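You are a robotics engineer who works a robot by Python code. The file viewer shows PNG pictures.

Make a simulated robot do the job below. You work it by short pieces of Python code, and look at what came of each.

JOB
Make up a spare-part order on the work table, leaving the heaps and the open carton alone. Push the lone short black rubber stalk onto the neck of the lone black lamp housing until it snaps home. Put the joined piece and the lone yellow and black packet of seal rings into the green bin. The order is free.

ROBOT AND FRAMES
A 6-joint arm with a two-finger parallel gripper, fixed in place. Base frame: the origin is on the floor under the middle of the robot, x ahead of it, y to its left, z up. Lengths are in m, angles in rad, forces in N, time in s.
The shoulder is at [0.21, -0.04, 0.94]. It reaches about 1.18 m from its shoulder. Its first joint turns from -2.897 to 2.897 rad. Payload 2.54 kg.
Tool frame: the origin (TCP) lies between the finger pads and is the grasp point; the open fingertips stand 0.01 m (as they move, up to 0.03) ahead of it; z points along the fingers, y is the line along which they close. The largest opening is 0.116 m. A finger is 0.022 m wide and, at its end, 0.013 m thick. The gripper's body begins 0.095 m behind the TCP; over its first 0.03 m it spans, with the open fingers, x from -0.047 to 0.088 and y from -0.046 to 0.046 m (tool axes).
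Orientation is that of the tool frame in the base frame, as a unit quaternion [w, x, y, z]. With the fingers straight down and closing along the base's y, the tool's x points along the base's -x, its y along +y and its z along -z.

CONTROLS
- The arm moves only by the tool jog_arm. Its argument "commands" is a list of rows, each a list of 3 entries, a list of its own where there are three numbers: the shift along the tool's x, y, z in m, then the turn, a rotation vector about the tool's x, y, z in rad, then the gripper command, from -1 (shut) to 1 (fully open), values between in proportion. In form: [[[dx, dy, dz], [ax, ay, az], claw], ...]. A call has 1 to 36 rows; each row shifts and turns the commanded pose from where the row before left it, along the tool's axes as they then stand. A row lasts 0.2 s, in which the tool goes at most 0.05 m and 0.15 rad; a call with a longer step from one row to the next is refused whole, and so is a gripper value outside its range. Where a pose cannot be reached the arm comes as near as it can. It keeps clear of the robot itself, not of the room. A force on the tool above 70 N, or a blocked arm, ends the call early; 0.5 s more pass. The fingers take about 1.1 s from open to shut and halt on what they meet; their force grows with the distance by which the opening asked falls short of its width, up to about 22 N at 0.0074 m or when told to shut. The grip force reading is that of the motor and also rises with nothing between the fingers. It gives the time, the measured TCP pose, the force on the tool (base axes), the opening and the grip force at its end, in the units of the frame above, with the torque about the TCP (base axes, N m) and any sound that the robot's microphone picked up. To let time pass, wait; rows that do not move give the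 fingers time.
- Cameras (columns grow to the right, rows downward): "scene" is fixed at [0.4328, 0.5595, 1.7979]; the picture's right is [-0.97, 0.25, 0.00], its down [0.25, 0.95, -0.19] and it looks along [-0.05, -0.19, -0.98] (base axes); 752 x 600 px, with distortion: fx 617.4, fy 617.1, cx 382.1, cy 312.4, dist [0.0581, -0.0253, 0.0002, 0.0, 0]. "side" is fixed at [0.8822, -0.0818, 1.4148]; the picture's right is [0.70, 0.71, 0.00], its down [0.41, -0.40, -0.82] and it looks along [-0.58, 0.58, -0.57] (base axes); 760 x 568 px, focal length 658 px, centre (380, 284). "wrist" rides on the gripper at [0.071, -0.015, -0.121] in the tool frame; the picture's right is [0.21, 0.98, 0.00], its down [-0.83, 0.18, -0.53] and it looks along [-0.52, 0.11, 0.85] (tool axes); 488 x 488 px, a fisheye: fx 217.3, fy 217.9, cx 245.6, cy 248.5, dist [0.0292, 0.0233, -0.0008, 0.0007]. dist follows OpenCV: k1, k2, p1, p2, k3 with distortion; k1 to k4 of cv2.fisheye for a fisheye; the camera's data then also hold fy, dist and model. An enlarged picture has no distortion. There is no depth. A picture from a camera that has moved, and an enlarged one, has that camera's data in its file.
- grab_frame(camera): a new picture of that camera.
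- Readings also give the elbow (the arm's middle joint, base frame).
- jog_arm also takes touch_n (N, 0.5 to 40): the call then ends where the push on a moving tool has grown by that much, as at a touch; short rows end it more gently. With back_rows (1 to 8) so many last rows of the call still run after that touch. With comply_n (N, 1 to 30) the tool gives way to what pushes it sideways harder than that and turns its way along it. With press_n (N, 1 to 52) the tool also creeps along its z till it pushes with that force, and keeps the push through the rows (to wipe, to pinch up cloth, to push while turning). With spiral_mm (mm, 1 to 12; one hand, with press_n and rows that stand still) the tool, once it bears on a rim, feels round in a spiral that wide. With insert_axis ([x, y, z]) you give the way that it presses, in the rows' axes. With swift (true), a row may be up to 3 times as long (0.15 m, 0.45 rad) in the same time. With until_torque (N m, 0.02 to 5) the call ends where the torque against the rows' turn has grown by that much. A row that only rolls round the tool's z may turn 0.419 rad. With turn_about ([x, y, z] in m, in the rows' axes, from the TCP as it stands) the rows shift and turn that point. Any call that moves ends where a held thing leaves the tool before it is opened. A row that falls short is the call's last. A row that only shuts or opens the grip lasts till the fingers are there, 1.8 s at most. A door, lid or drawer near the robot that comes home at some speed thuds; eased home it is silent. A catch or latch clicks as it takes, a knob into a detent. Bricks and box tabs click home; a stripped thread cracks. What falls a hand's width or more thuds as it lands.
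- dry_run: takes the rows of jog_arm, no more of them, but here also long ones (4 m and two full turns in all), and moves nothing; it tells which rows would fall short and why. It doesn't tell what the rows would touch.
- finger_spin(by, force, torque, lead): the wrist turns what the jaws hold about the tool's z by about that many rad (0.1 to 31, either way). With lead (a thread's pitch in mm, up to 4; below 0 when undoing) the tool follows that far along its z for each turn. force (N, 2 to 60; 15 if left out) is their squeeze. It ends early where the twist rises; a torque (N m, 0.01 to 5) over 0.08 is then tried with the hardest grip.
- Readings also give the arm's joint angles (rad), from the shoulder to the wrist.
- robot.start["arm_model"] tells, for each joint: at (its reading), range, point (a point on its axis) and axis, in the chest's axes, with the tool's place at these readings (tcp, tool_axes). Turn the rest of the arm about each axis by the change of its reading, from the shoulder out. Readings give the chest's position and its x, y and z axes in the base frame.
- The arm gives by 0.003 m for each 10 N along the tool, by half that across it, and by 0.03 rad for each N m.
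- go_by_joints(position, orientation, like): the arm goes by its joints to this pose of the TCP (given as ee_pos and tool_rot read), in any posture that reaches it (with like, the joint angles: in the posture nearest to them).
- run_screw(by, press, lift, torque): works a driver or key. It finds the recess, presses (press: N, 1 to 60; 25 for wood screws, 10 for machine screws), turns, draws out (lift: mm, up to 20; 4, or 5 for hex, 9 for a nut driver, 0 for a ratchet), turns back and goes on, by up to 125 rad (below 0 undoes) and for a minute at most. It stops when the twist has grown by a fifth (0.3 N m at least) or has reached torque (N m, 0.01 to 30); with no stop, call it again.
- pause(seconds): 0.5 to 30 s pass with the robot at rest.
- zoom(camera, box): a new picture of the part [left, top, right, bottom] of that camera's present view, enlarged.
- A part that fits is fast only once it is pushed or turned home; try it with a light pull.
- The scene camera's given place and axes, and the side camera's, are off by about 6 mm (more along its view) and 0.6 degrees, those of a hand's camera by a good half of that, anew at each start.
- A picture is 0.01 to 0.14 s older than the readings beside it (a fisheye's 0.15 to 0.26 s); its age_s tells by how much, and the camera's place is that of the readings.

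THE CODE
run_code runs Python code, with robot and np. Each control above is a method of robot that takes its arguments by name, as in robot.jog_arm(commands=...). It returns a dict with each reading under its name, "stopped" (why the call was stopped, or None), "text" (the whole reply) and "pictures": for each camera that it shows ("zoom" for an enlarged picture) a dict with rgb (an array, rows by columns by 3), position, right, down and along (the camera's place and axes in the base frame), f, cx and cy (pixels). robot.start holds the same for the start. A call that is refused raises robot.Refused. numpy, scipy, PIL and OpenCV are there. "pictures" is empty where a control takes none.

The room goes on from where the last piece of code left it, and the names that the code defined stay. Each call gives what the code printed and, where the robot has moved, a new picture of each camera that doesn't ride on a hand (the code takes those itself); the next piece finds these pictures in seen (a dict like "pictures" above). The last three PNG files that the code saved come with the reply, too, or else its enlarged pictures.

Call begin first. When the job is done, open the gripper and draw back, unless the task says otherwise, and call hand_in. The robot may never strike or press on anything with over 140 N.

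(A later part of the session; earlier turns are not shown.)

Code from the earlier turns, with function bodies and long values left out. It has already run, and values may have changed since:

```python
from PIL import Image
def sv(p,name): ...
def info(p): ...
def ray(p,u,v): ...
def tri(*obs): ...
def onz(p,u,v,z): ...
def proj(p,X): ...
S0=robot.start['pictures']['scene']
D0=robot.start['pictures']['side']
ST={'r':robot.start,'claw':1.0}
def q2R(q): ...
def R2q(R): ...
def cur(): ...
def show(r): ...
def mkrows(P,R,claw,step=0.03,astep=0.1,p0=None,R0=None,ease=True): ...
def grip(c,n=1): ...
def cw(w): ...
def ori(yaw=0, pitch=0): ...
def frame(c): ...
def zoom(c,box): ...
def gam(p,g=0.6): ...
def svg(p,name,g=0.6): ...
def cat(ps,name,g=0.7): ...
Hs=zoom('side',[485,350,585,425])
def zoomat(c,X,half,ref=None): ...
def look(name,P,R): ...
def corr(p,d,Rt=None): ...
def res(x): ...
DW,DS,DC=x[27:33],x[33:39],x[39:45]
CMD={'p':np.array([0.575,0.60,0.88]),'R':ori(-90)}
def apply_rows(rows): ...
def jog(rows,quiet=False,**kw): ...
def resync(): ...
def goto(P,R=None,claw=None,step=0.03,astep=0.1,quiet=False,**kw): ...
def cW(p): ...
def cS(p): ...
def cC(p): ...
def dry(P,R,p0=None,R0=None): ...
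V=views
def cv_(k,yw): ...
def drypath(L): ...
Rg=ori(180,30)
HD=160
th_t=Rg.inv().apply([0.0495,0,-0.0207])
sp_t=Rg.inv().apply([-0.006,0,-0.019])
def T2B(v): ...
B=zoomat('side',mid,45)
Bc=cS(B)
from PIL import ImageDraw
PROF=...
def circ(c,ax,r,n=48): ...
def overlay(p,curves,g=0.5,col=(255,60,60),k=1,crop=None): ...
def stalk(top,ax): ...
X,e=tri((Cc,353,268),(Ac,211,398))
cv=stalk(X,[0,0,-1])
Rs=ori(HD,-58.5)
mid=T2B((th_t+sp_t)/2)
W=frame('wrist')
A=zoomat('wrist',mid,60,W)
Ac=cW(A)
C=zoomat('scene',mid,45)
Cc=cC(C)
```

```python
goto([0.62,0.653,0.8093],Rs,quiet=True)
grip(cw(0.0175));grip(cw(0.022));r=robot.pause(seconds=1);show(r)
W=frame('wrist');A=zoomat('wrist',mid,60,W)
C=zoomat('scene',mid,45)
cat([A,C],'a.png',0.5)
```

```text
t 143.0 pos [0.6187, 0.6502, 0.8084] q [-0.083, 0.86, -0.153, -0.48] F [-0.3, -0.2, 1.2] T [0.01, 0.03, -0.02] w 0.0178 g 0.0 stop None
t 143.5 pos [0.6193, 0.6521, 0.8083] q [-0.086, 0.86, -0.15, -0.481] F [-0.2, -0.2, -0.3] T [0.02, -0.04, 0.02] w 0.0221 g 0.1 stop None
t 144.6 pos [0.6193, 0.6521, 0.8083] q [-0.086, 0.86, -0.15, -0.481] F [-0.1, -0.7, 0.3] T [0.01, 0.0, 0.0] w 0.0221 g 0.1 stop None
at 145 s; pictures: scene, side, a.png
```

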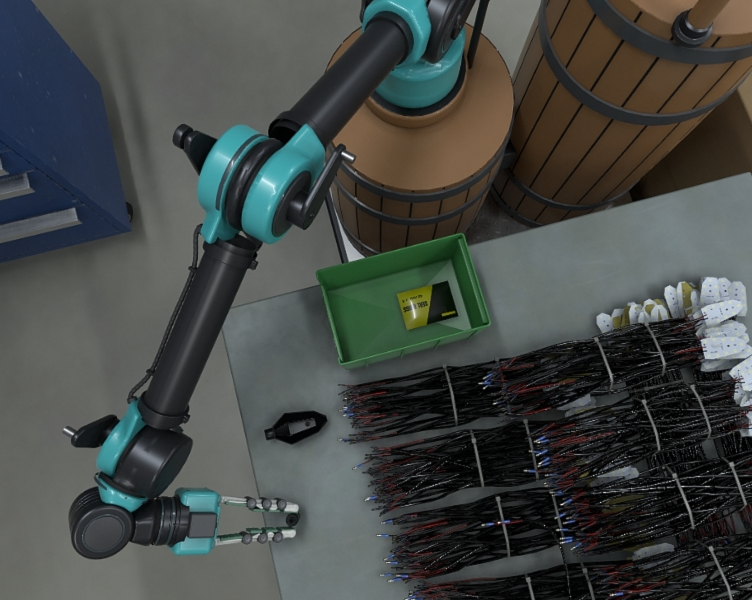

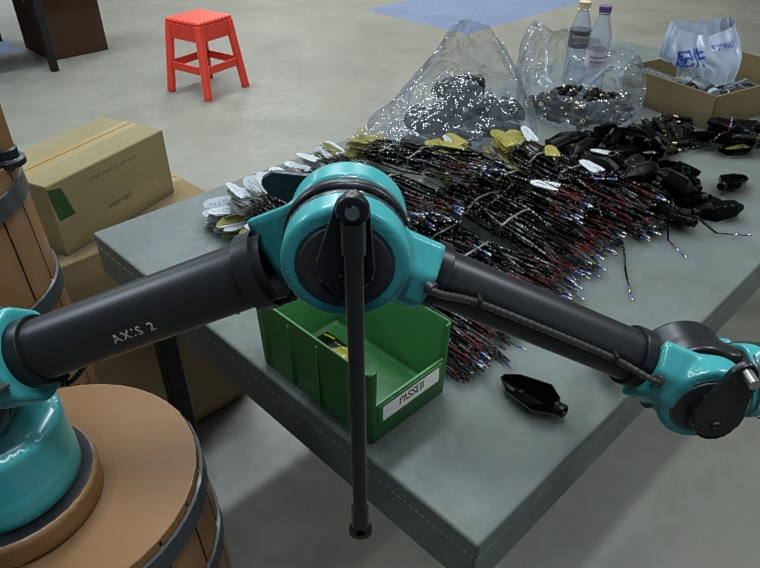

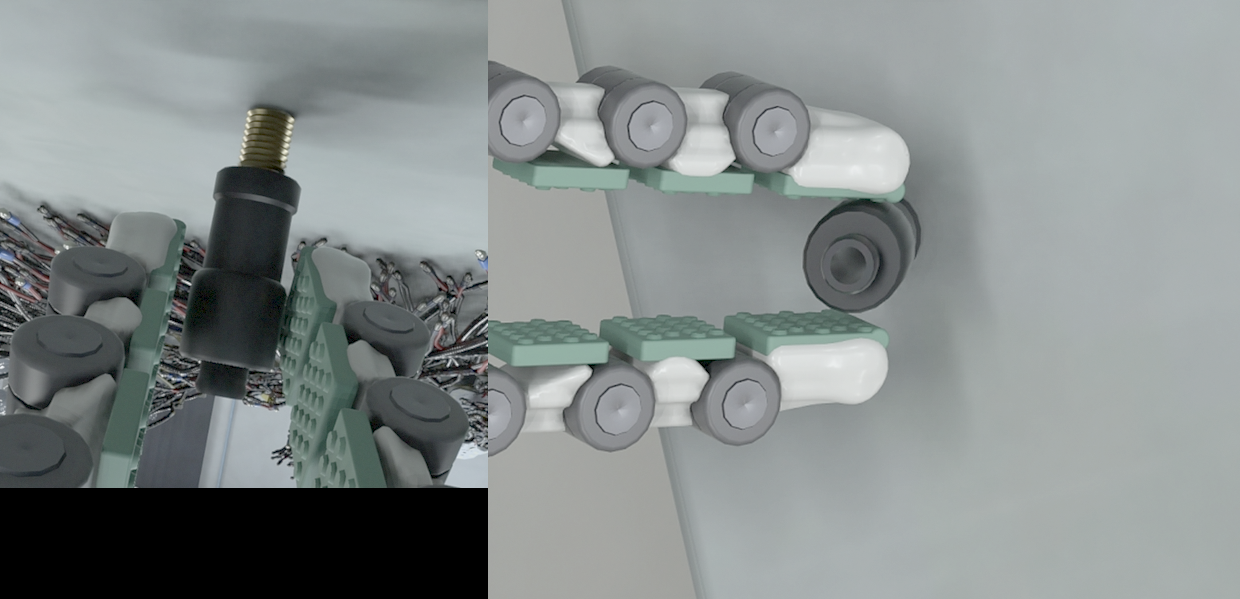

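```python
grip(cw(0.062))
W=frame('wrist');sA=cW(zoomat('wrist',mid,45,W))
p=CMD['p']+CMD['R'].apply([0,0,-0.06])
goto(p,Rs,step=0.01)
goto(p+[0,0,0.08],Rs,step=0.02)
goto([0.62,0.58,0.95],ori(172,-20),astep=0.1)
goto([0.57,0.526,0.93],ori(180,20),astep=0.1)
sB=cS(zoomat('side',[0.6,0.66,0.79],40));sC=cC(zoomat('scene',[0.6,0.66,0.80],40))
cat([sA,sB],'a.png',0.5);svg(sC,'b.png',0.5)
```

```text
t 145.6 pos [0.6201, 0.6528, 0.809] q [-0.086, 0.859, -0.15, -0.482] F [-0.5, -0.4, -0.5] T [0.0, -0.01, -0.02] w 0.062 g 0.1 stop None
t 147.7 pos [0.6689, 0.6348, 0.8399] q [-0.086, 0.859, -0.15, -0.482] F [0.1, -0.5, -1.2] T [0.01, 0.01, -0.01] w 0.062 g 0.1 stop None
t 149.2 pos [0.6681, 0.6351, 0.9217] q [-0.086, 0.86, -0.151, -0.48] F [0.1, 0.4, -0.3] T [-0.01, 0.02, 0.02] w 0.062 g 0.1 stop None
t 151.6 pos [0.6212, 0.5794, 0.95] q [-0.014, 0.983, -0.067, -0.172] F [-0.3, 0.1, 0.3] T [0.02, 0.01, -0.02] w 0.062 g 0.1 stop None
t 153.9 pos [0.5703, 0.5252, 0.9307] q [0.0, 0.985, 0.001, 0.172] F [-1.0, 0.0, 0.2] T [-0.03, 0.01, 0.01] w 0.062 g 0.1 stop None
at 154 s; pictures: scene, side, a.png, b.png
```

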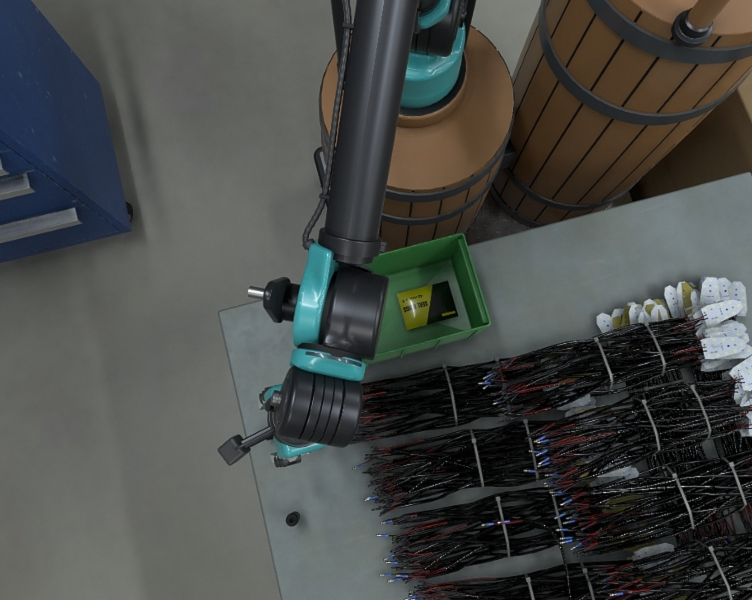

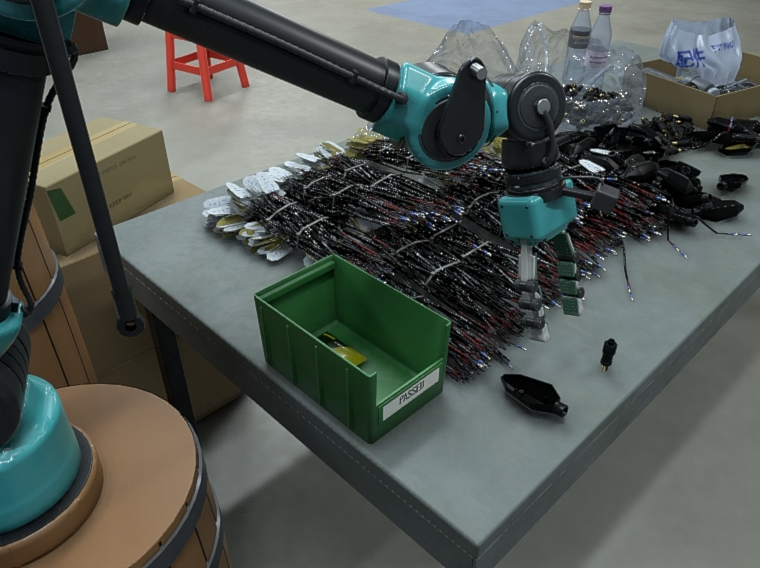

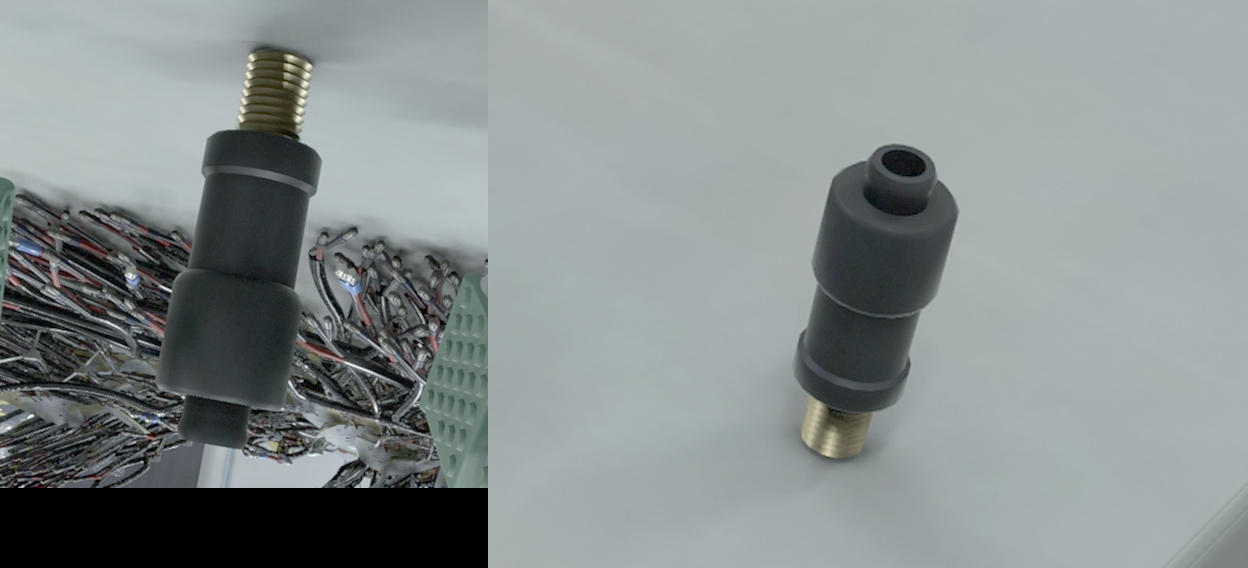

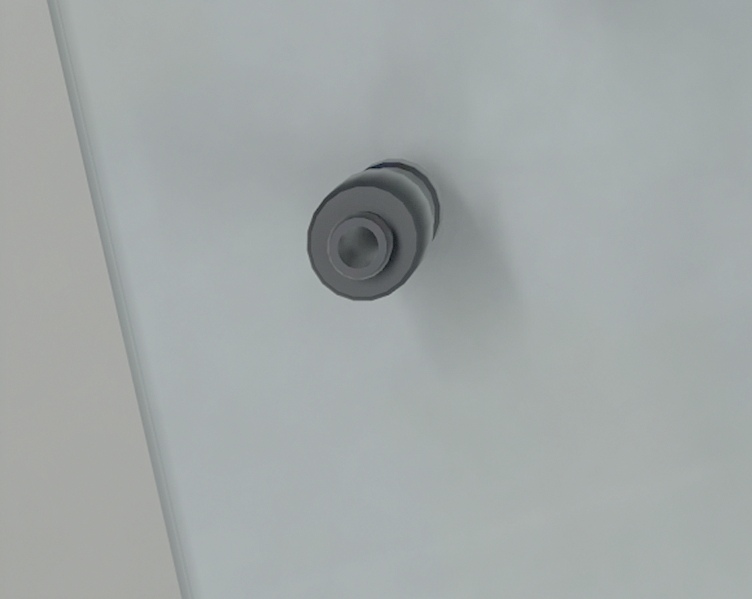

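```python
ST_TOP,e=tri((sA,213,440),(sB,903-488,162),(sC,358,247));print(ST_TOP,e)
NE=np.array([0.6141,0.5262,0.7838])
def neck(ne,ax,L=0.0135,r=0.0093): 
    ax=np.array(ax);return [circ(ne,ax,r-0.0005),circ(ne,ax,0.0056),circ(ne-ax*L,ax,r)]
Hsc=cS(Hs);Hy=corr(V['y180']['H'],DW,ori(175));Hm=corr(V['ym90']['H'],DW,ori(-90))
for nm,pt in (('a.png',0),('b.png',7.3)):
    ax=[np.cos(np.radians(pt)),0,np.sin(np.radians(pt))];cv=neck(NE,ax)
    cat([overlay(Hsc,cv,k=3,crop=[490,360,660,530]),overlay(Hy,cv,k=5,crop=[165,60,265,162]),overlay(Hm,cv,k=5,crop=[325,180,425,280])],nm)
```

```text
[0.5981 0.6601 0.8165] [0.002, 0.0015, 0.0008]
at 154 s; pictures: a.png, b.png
```

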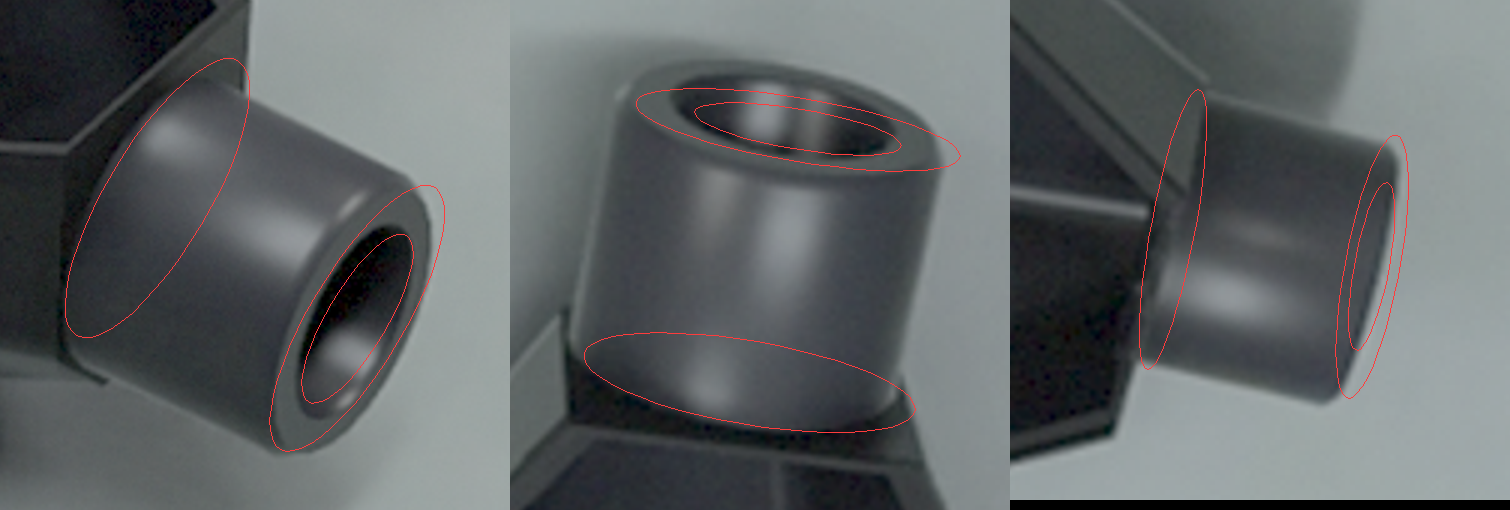

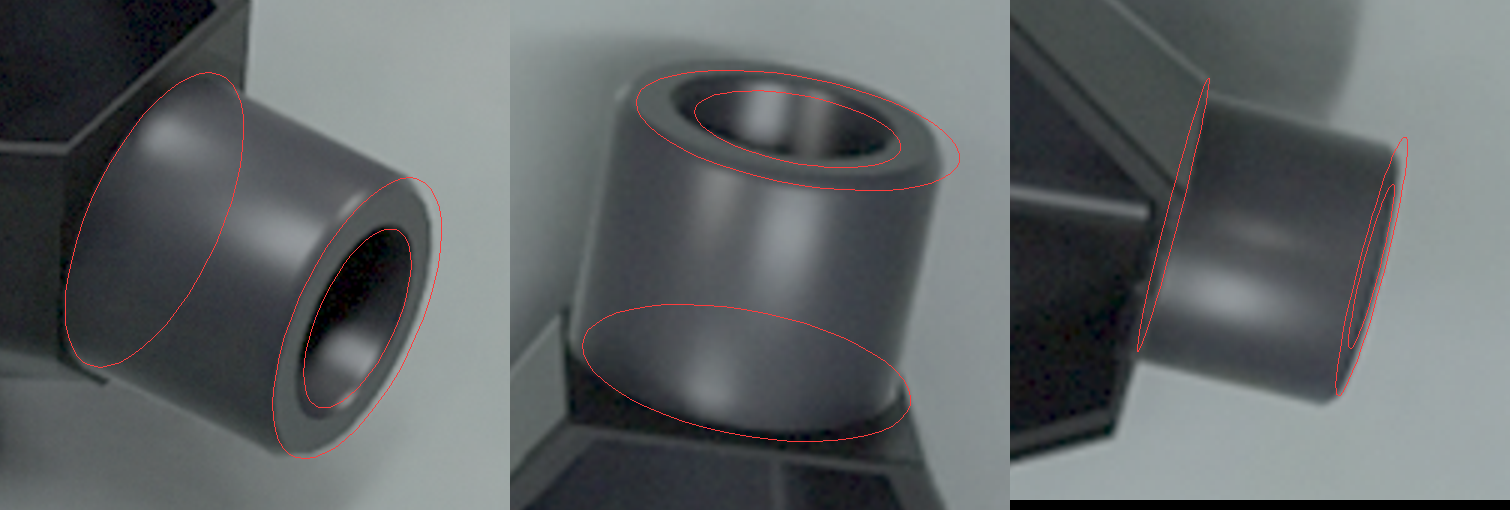

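```python
Rh=ori(180,35)
goto([0.5653,0.526,0.88],Rh,claw=cw(0.068))
goto([0.5653,0.526,0.825],Rh,step=0.006,touch_n=4)
resync()
r=goto([0.5653,0.526,0.793],Rh,step=0.003,touch_n=3)
W=frame('wrist');A=zoomat('wrist',[0.57,0.526,0.785],85,W);Ac=cW(A)
B=zoomat('side',[0.55,0.526,0.80],75)
cat([A,B],'a.png',0.55)
```

```text
t 155.3 pos [0.5658, 0.5249, 0.8804] q [0.001, 0.954, 0.001, 0.299] F [0.6, -0.5, 0.0] T [-0.01, 0.02, 0.02] w 0.068 g 0.2 stop None
t 158.3 pos [0.5651, 0.525, 0.8246] q [0.001, 0.954, 0.001, 0.299] F [0.0, -0.6, -0.5] T [0.0, -0.01, -0.01] w 0.068 g 0.0 stop None
resync 27 [ 0.0001 -0.0013  0.0002 -0.0001  0.0017  0.0016]
t 161.3 pos [0.5649, 0.5259, 0.7932] q [0.001, 0.954, 0.001, 0.298] F [0.0, -0.5, 0.9] T [0.0, 0.0, -0.02] w 0.068 g 0.0 stop None
at 161 s; pictures: scene, side, a.png
```

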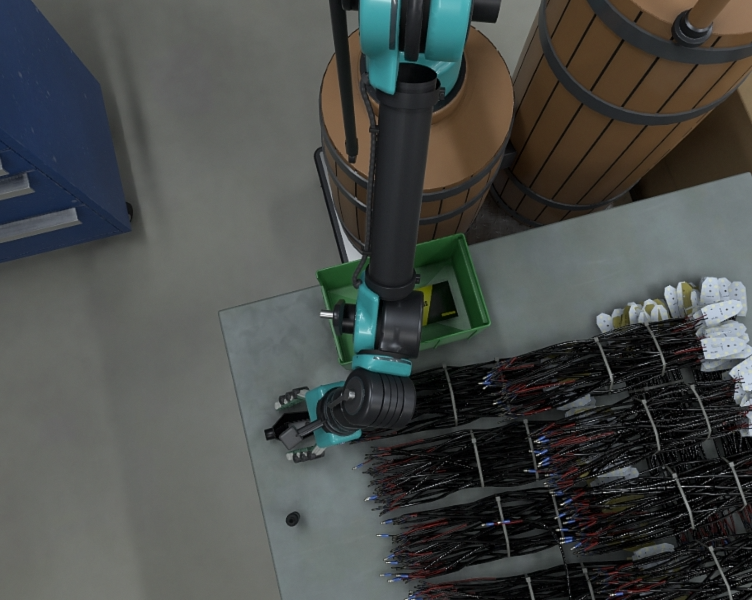

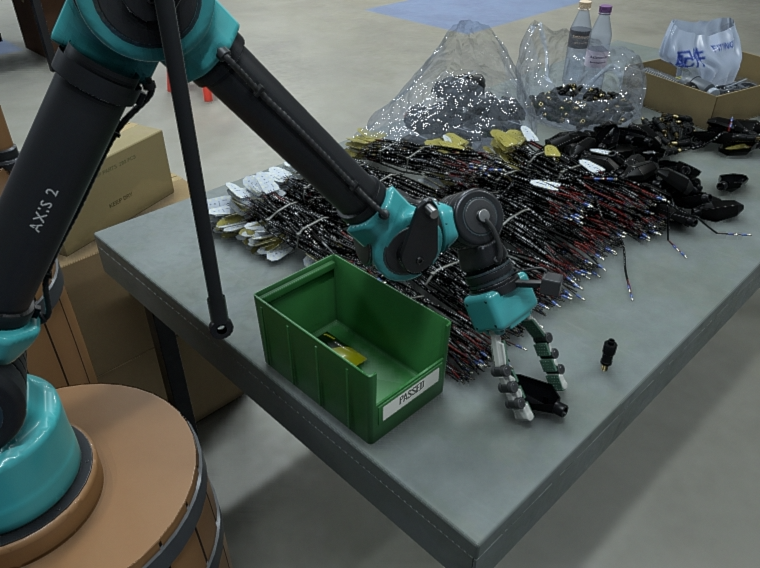

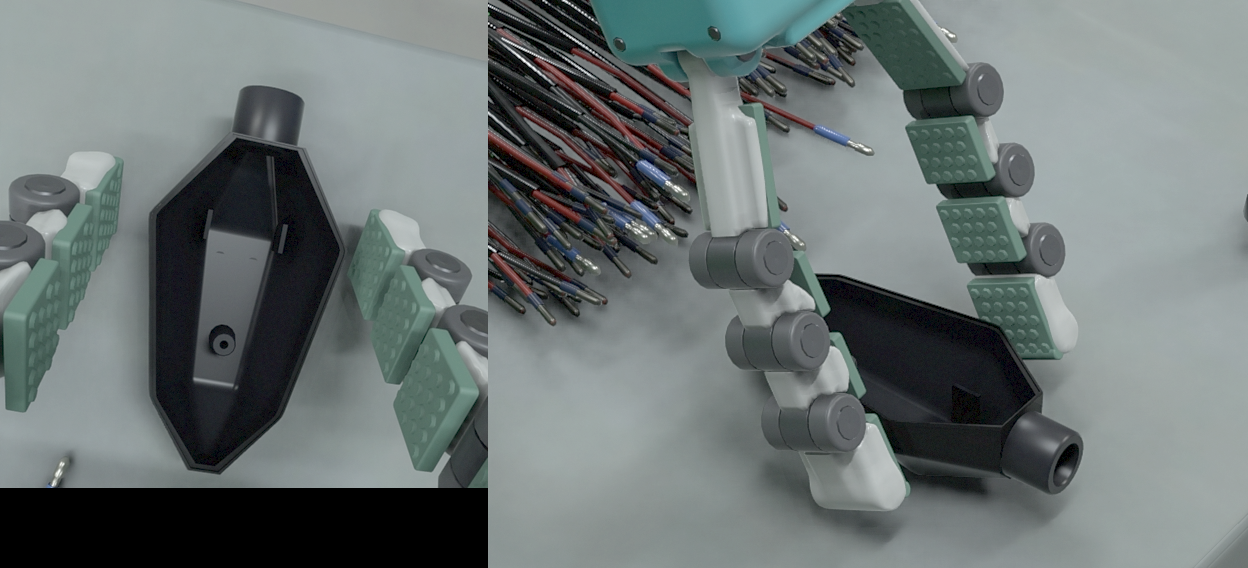

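```python
grip(cw(0.054));grip(cw(0.0485));r=robot.pause(seconds=0.5);show(r)
W=frame('wrist');A=zoomat('wrist',[0.57,0.526,0.785],85,W);Ac=cW(A)
B=zoomat('side',[0.57,0.526,0.79],55)
cat([A,B],'a.png',0.55)
```

```text
t 162.1 pos [0.5653, 0.5257, 0.7935] q [-0.001, 0.953, 0.002, 0.302] F [1.6, 0.4, -0.3] T [0.01, -0.01, -0.01] w 0.0541 g 0.1 stop None
t 163.1 pos [0.5649, 0.5256, 0.7932] q [0.001, 0.954, 0.002, 0.301] F [-0.2, 0.3, 0.4] T [0.03, 0.02, 0.0] w 0.0513 g 5.6 stop None
t 163.6 pos [0.5649, 0.5256, 0.7932] q [0.001, 0.954, 0.002, 0.301] F [-0.5, 0.1, -0.9] T [0.03, 0.02, -0.01] w 0.0513 g 5.0 stop None
at 164 s; pictures: scene, side, a.png
```

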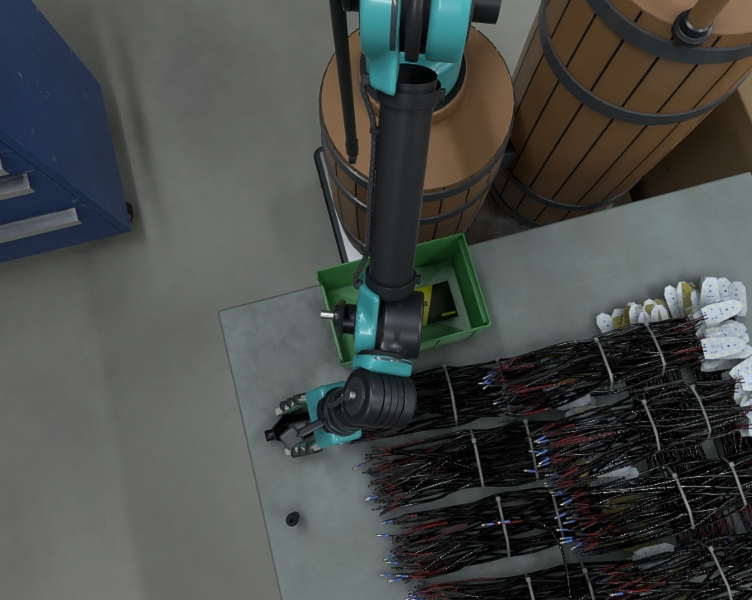

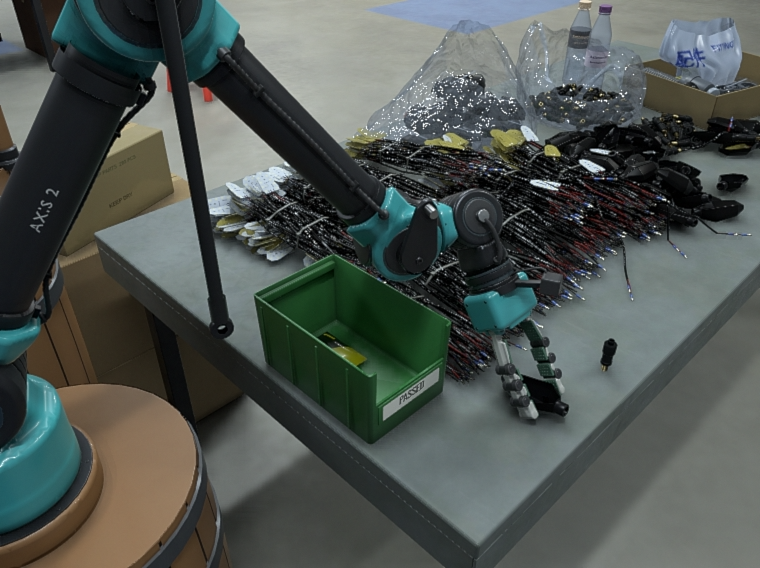

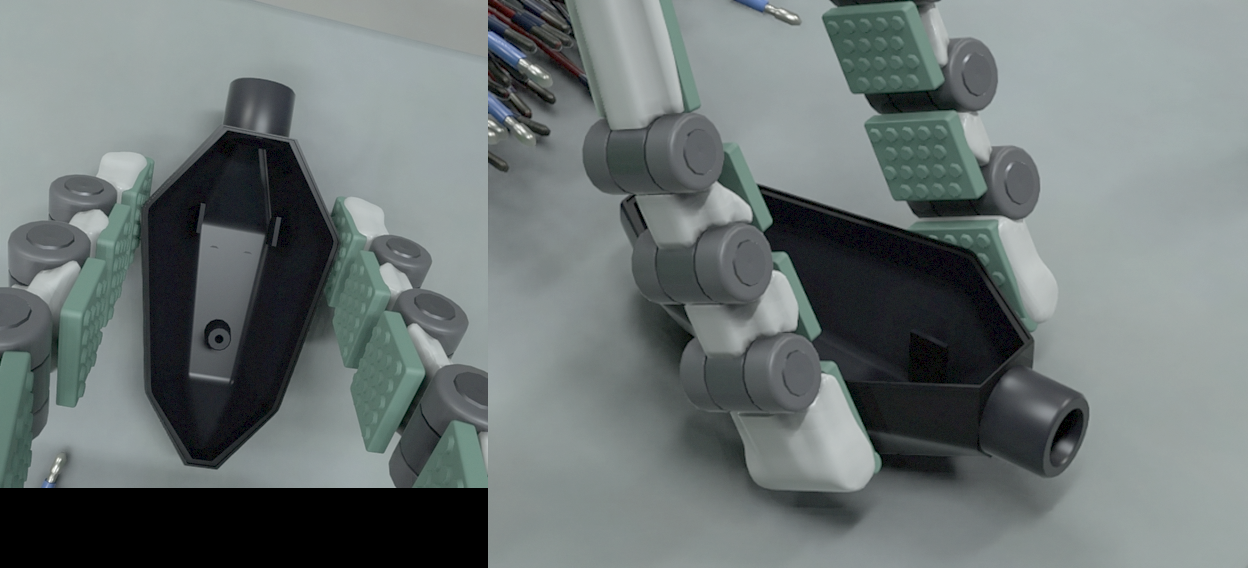

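```python
grip(cw(0.045));grip(cw(0.040));r=robot.pause(seconds=0.5);show(r)
W=frame('wrist');A0=zoomat('wrist',[0.57,0.526,0.785],85,W)
Pg=CMD['p'].copy()
goto([0.575,0.53,0.87],Rh,step=0.012)
W=frame('wrist');A=zoomat('wrist',np.array([0.57,0.526,0.785])+CMD['p']-Pg,85,W);Ac=cW(A)
B=zoomat('side',np.array([0.57,0.526,0.79])+CMD['p']-Pg,55)
cat([A0,A,B],'a.png',0.55)
NE_t=Rh.inv().apply(NE-Pg);AX_t=Rh.inv().apply([np.cos(np.radians(7.3)),0,np.sin(np.radians(7.3))]);print(NE_t,AX_t)
```

```text
t 164.4 pos [0.5651, 0.5254, 0.7936] q [0.001, 0.954, 0.002, 0.3] F [-0.1, 0.2, -0.1] T [-0.01, 0.02, -0.03] w 0.0513 g 12.5 stop None
t 165.0 pos [0.5652, 0.5253, 0.7921] q [-0.002, 0.954, 0.001, 0.301] F [0.0, 0.1, 0.3] T [-0.02, 0.0, 0.0] w 0.0513 g 21.6 stop None
t 165.5 pos [0.5653, 0.5254, 0.7921] q [-0.002, 0.954, 0.0, 0.301] F [-0.1, -0.2, -0.2] T [-0.03, 0.0, -0.02] w 0.0513 g 21.2 stop None
t 167.6 pos [0.5745, 0.5295, 0.8695] q [-0.002, 0.954, 0.0, 0.301] F [-0.4, -0.5, 0.5] T [0.0, 0.0, -0.02] w 0.0513 g 21.4 stop None
[ 0.0347 -0.0002  0.0355] [ 0.8854 -0.      0.4648]
at 168 s; pictures: scene, side, a.png
```

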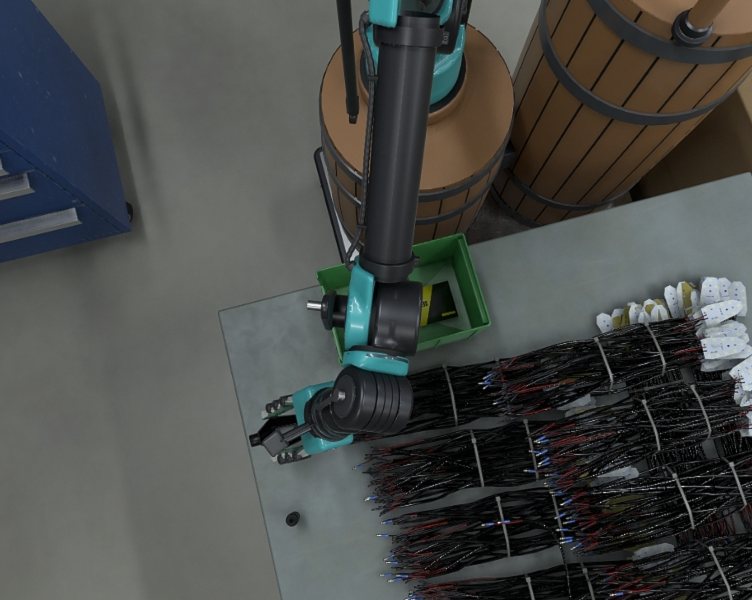

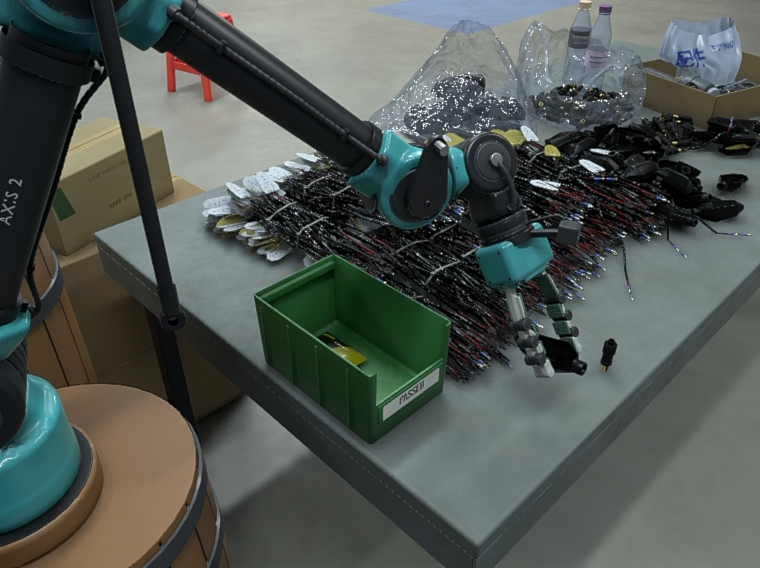

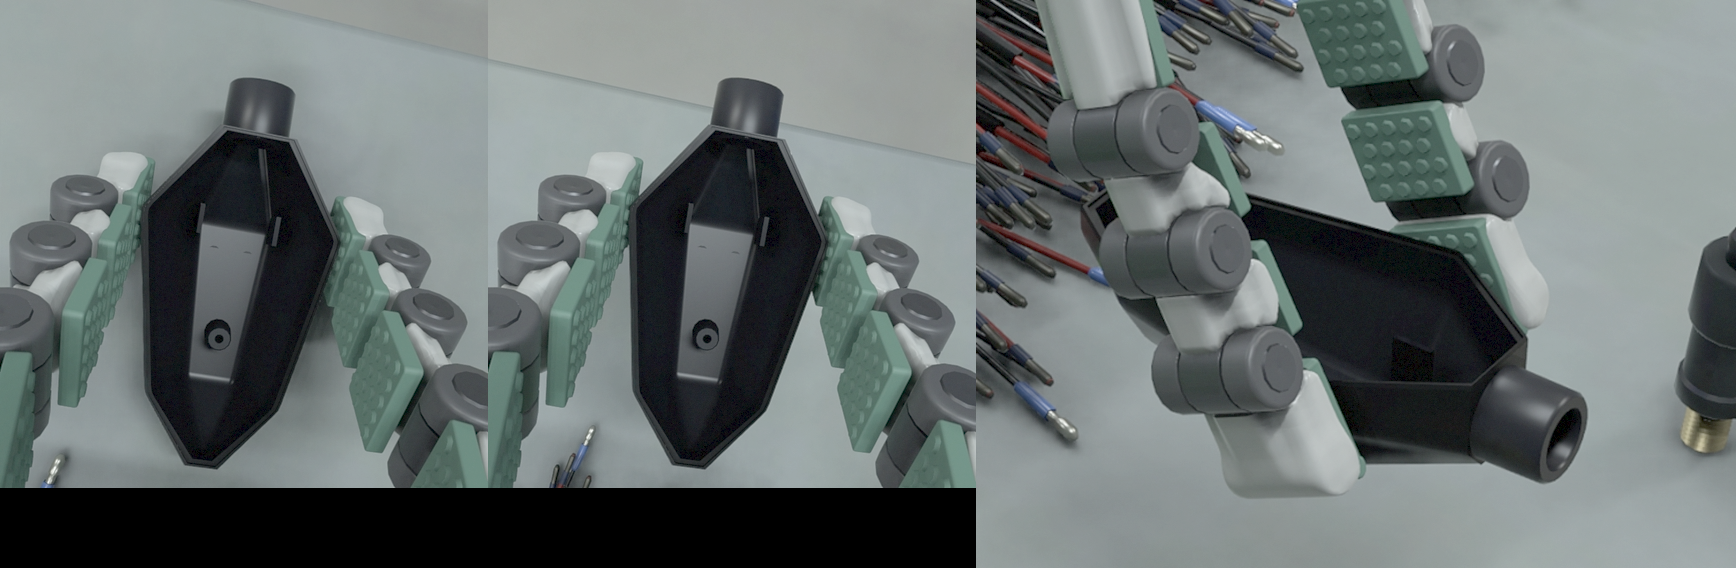

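```python
def neckpose(hd,N,pitch=-62.3):
    R=ori(hd,pitch);return np.array(N)-R.apply(NE_t),R
for hd in (20,35,50,65,80,160):
    P,R=neckpose(hd,ST_TOP+[0,0,0.03]);P2,_=neckpose(hd,ST_TOP+[0,0,-0.012])
    print(hd,P,R.apply(AX_t),drypath([([0.59,0.56,0.97],ori(180,0)),([0.59,0.58,0.97],ori(hd,0)),([0.59,0.62,0.97],R),(P,R),(P2,R)]))
```

```text
20 [0.5836 0.655  0.8937] [-0. -0. -1.] (19, 'every row is in reach')
35 [0.5854 0.6515 0.8937] [-0. -0. -1.] (18, 'every row is in reach')
50 [0.5881 0.6485 0.8937] [-0. -0. -1.] (17, 'every row is in reach')
65 [0.5914 0.6463 0.8937] [ 0. -0. -1.] (16, 'every row is in reach')
80 [0.5952 0.645  0.8937] [ 0. -0. -1.] (15, 'every row is in reach')
160 [0.6124 0.6547 0.8937] [ 0.  0. -1.] (11, 'every row is in reach')
at 168 s; pictures: scene, side
```

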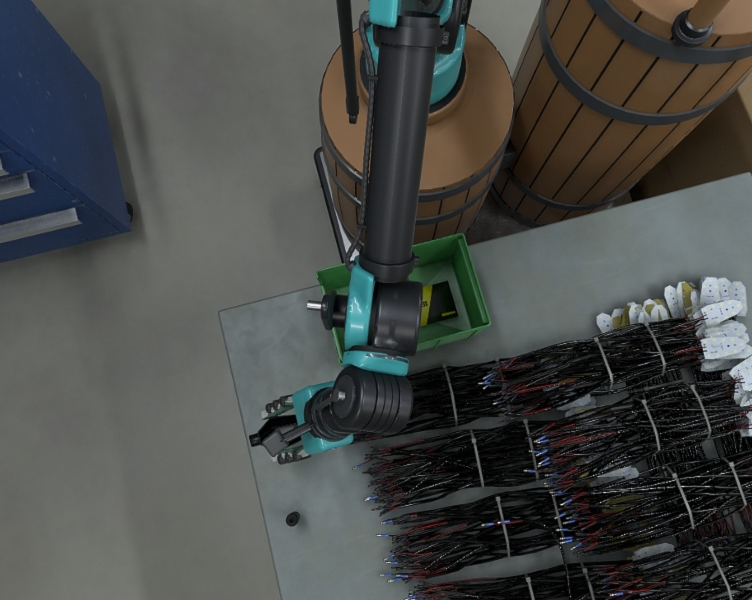

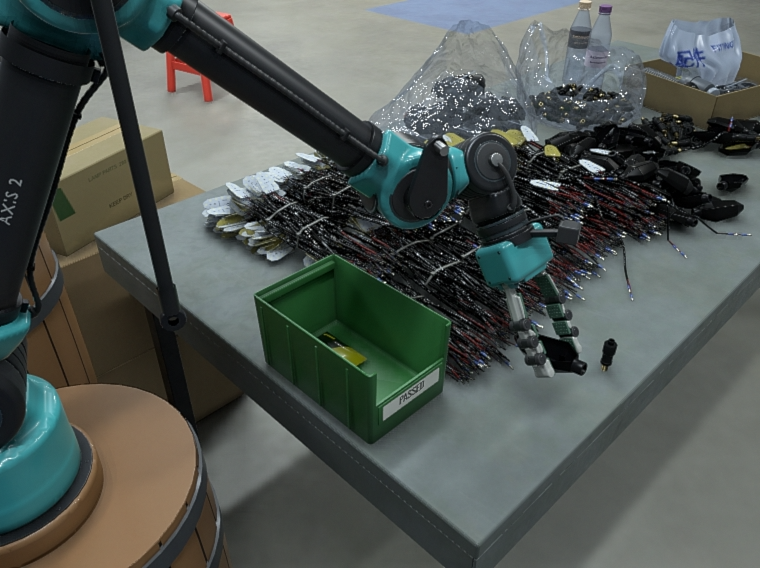

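```python
HD=50
goto([0.59,0.56,0.97],ori(180,0),astep=0.1)
goto([0.59,0.58,0.97],ori(HD,0),astep=0.13)
P,R=neckpose(HD,ST_TOP+[0,0,0.03])
goto([0.588,0.6485,0.97],R,astep=0.09)
print(ST['r']['joint angles'])
goto(P,R,step=0.005,touch_n=4)
resync()
print(ST['r']['joint angles'])
def pics(c=None,hw=50,hs=45):
    global A,B,C,Ac,Bc,Cc
    if c is None: c=(ST_TOP+T2B(NE_t))/2
    W=frame('wrist');A=zoomat('wrist',c,hw,W);Ac=cW(A)
    B=zoomat('side',c,hs,cS(D0));Bc=cS(B)
    C=zoomat('scene',c,hs,cC(S0));Cc=cC(C)
pics(hw=70)
cat([A,B],'a.png',0.5);svg(C,'b.png',0.5)
```

```text
t 169.9 pos [0.5886, 0.5616, 0.9697] q [0.0, 1.0, 0.001, 0.002] F [-0.5, -0.2, 0.1] T [0.03, -0.02, -0.01] w 0.0513 g 21.6 stop None
t 174.2 pos [0.5898, 0.5795, 0.9706] q [-0.001, -0.423, 0.906, -0.001] F [-1.0, 0.6, 0.4] T [-0.01, 0.03, -0.01] w 0.0513 g 20.9 stop None
t 177.6 pos [0.5865, 0.6487, 0.9702] q [0.468, -0.363, 0.776, 0.218] F [-0.5, -0.2, -0.7] T [0.0, 0.02, 0.0] w 0.0513 g 21.4 stop None
[-1.145, 0.412, 0.0, 2.299, -0.471, 0.548, 0.536]
t 181.5 pos [0.5853, 0.6482, 0.8946] q [0.468, -0.363, 0.776, 0.218] F [0.4, -0.3, -0.5] T [0.0, -0.02, -0.01] w 0.0513 g 21.4 stop None
resync 10 [-0.0007 -0.0002  0.0001 -0.001   0.0001  0.0023]
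[-1.145, 0.543, 0.0, 2.48, -0.471, 0.55, 0.538]
at 182 s; pictures: scene, side, a.png, b.png
```

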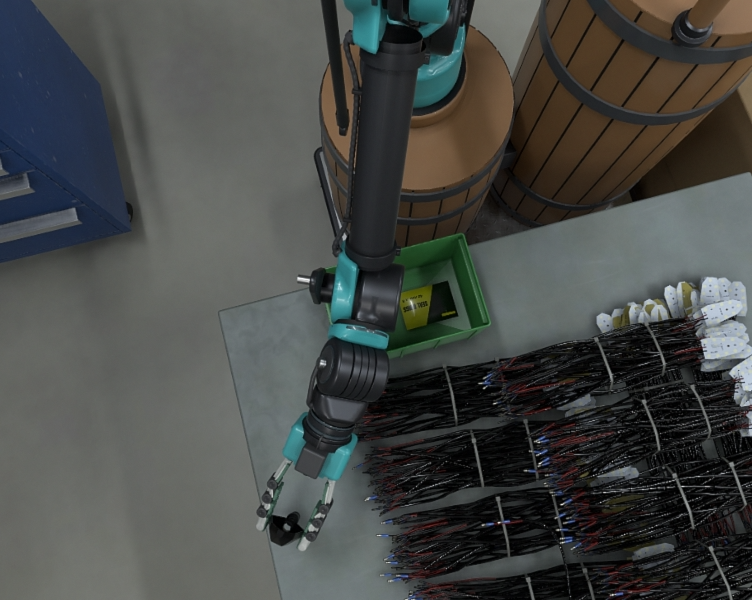

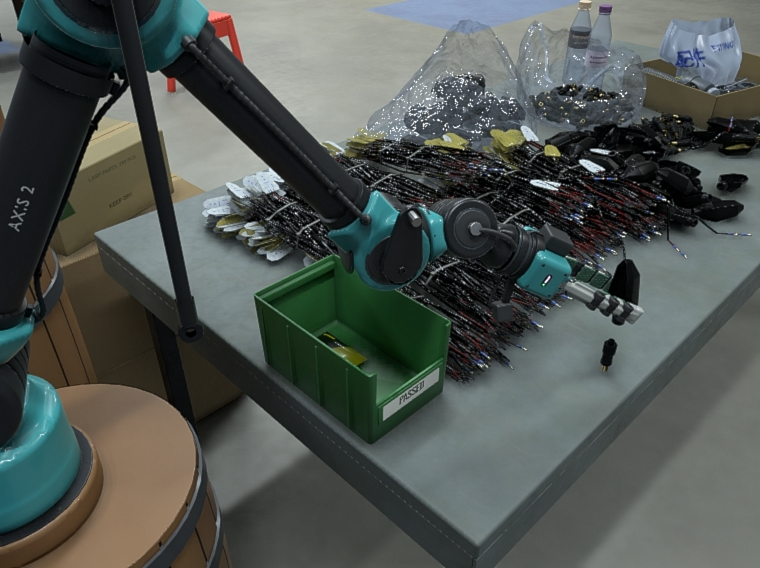

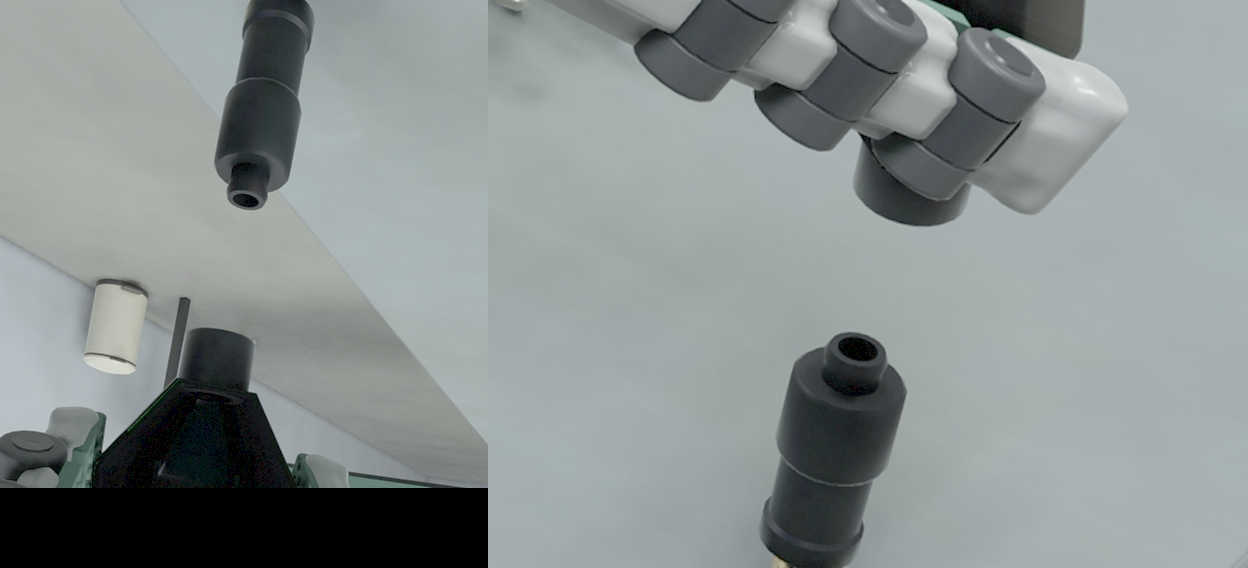

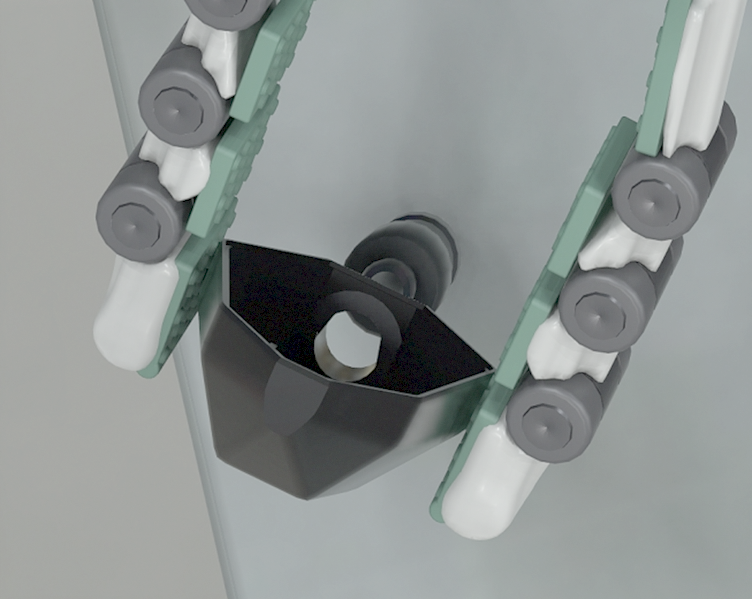

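```python
P,R=neckpose(HD,ST_TOP+[0,0,0.005])
goto(P,R,step=0.003,touch_n=3)
robot.pause(seconds=0.5)
pics(hw=38,hs=40)
def crop(p,box,k,g=0.45):
    im=Image.fromarray(gam(p,g)).crop(box);return np.array(im.resize((im.width*k,im.height*k),Image.BICUBIC))
cat([A,crop(B,[280,180,480,380],3)],'a.png',0.5);cat([crop(C,[276,200,476,400],4)],'b.png')
```

```text
t 184.0 pos [0.5895, 0.649, 0.8686] q [0.468, -0.363, 0.776, 0.218] F [0.3, 0.5, -0.2] T [0.02, -0.04, -0.02] w 0.0513 g 21.6 stop None
at 185 s; pictures: scene, side, a.png, b.png
```

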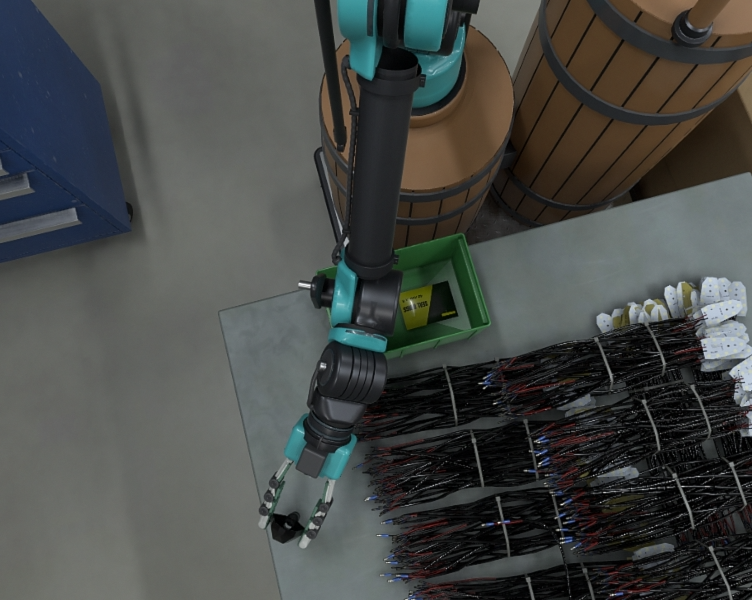

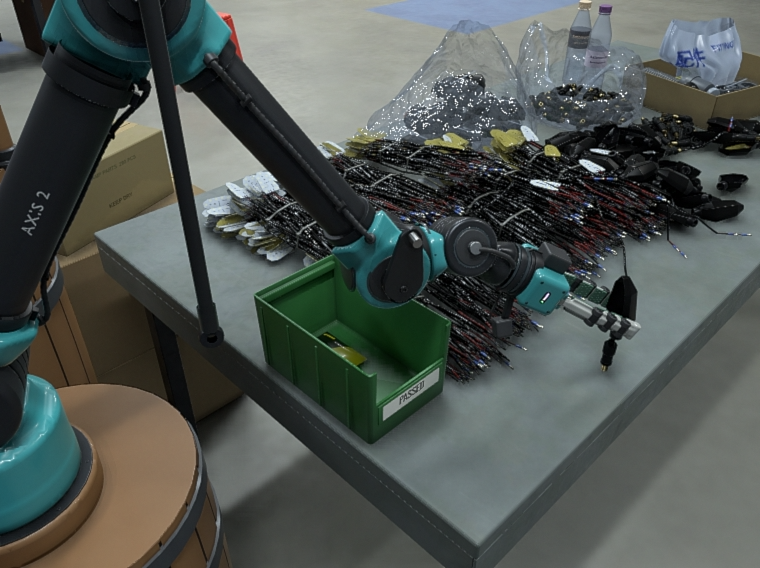

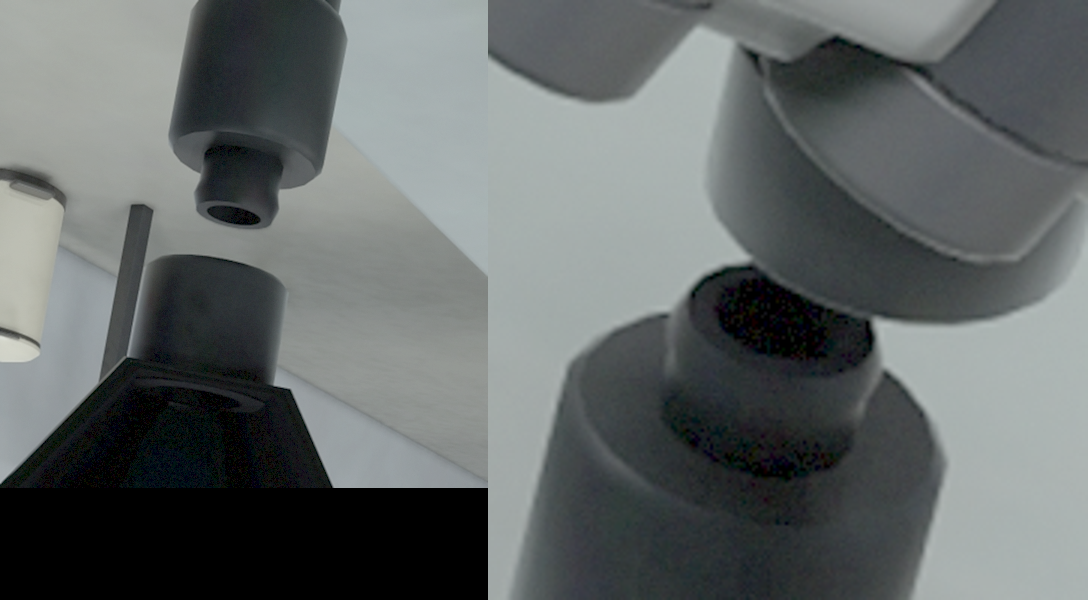

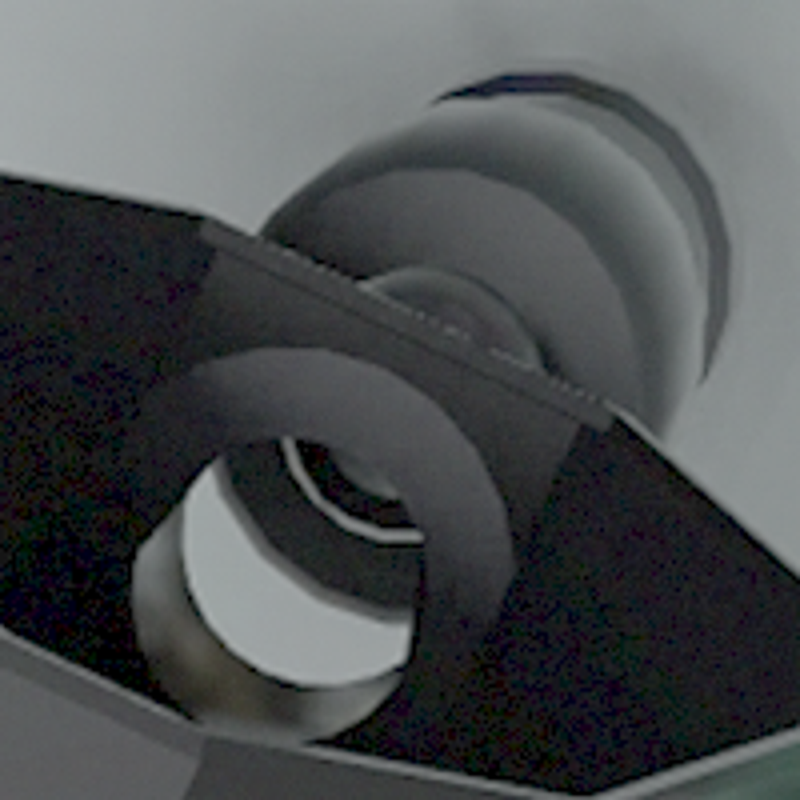

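```python
def fromcrop(u,v,box,k): return box[0]+(u+0.5)/k-0.5,box[1]+(v+0.5)/k-0.5
bs=[280,180,480,380];bc=[276,200,476,400]
def rel(sp,ne):
    S,e1=tri((Ac,*sp[0]),(Bc,*sp[1]),(Cc,*sp[2]))
    # shift each camera so that the spigot reprojects exactly
    cams=[]
    for p,uv in zip((Ac,Bc,Cc),sp):
        o,d=ray(p,*uv);q=dict(p);q['position']=o+((S-o)-d*((S-o)@d));cams.append(q)
    N,e2=tri(*[(c,*uv) for c,uv in zip(cams,ne)])
    print('spigot',S,e1,'neck',N,e2,'neck-spigot mm',(N-S)*1000)
    return S,N,cams
S,N,cams=rel([(234,213),fromcrop(781-488,318,bs,3),fromcrop(405,416,bc,4)],[(216.5,280),fromcrop(895-488,207,bs,3),fromcrop(316,555,bc,4)])
def model(S,N):
    z=np.array([0,0,1.]);return [circ(S,z,0.0046),circ(S,z,0.003),circ(S-z*0.0068,z,0.0092),circ(N,z,0.0087),circ(N,z,0.0054),circ(N+z*0.016,z,0.0054)]
cv=model(S,N)
cat([overlay(cams[0],cv,k=2,crop=[110,100,360,420]),overlay(cams[1],cv,k=3,crop=bs,g=0.45),overlay(cams[2],cv,k=3,crop=bc,g=0.45)],'a.png')
```

```text
spigot [0.5983 0.661  0.8161] [0.0011, 0.0013, 0.0006] neck [0.6014 0.6645 0.8231] [0.0001, 0.0003, 0.0003] neck-spigot mm [3.1508 3.4197 7.0514]
at 185 s; pictures: a.png
```

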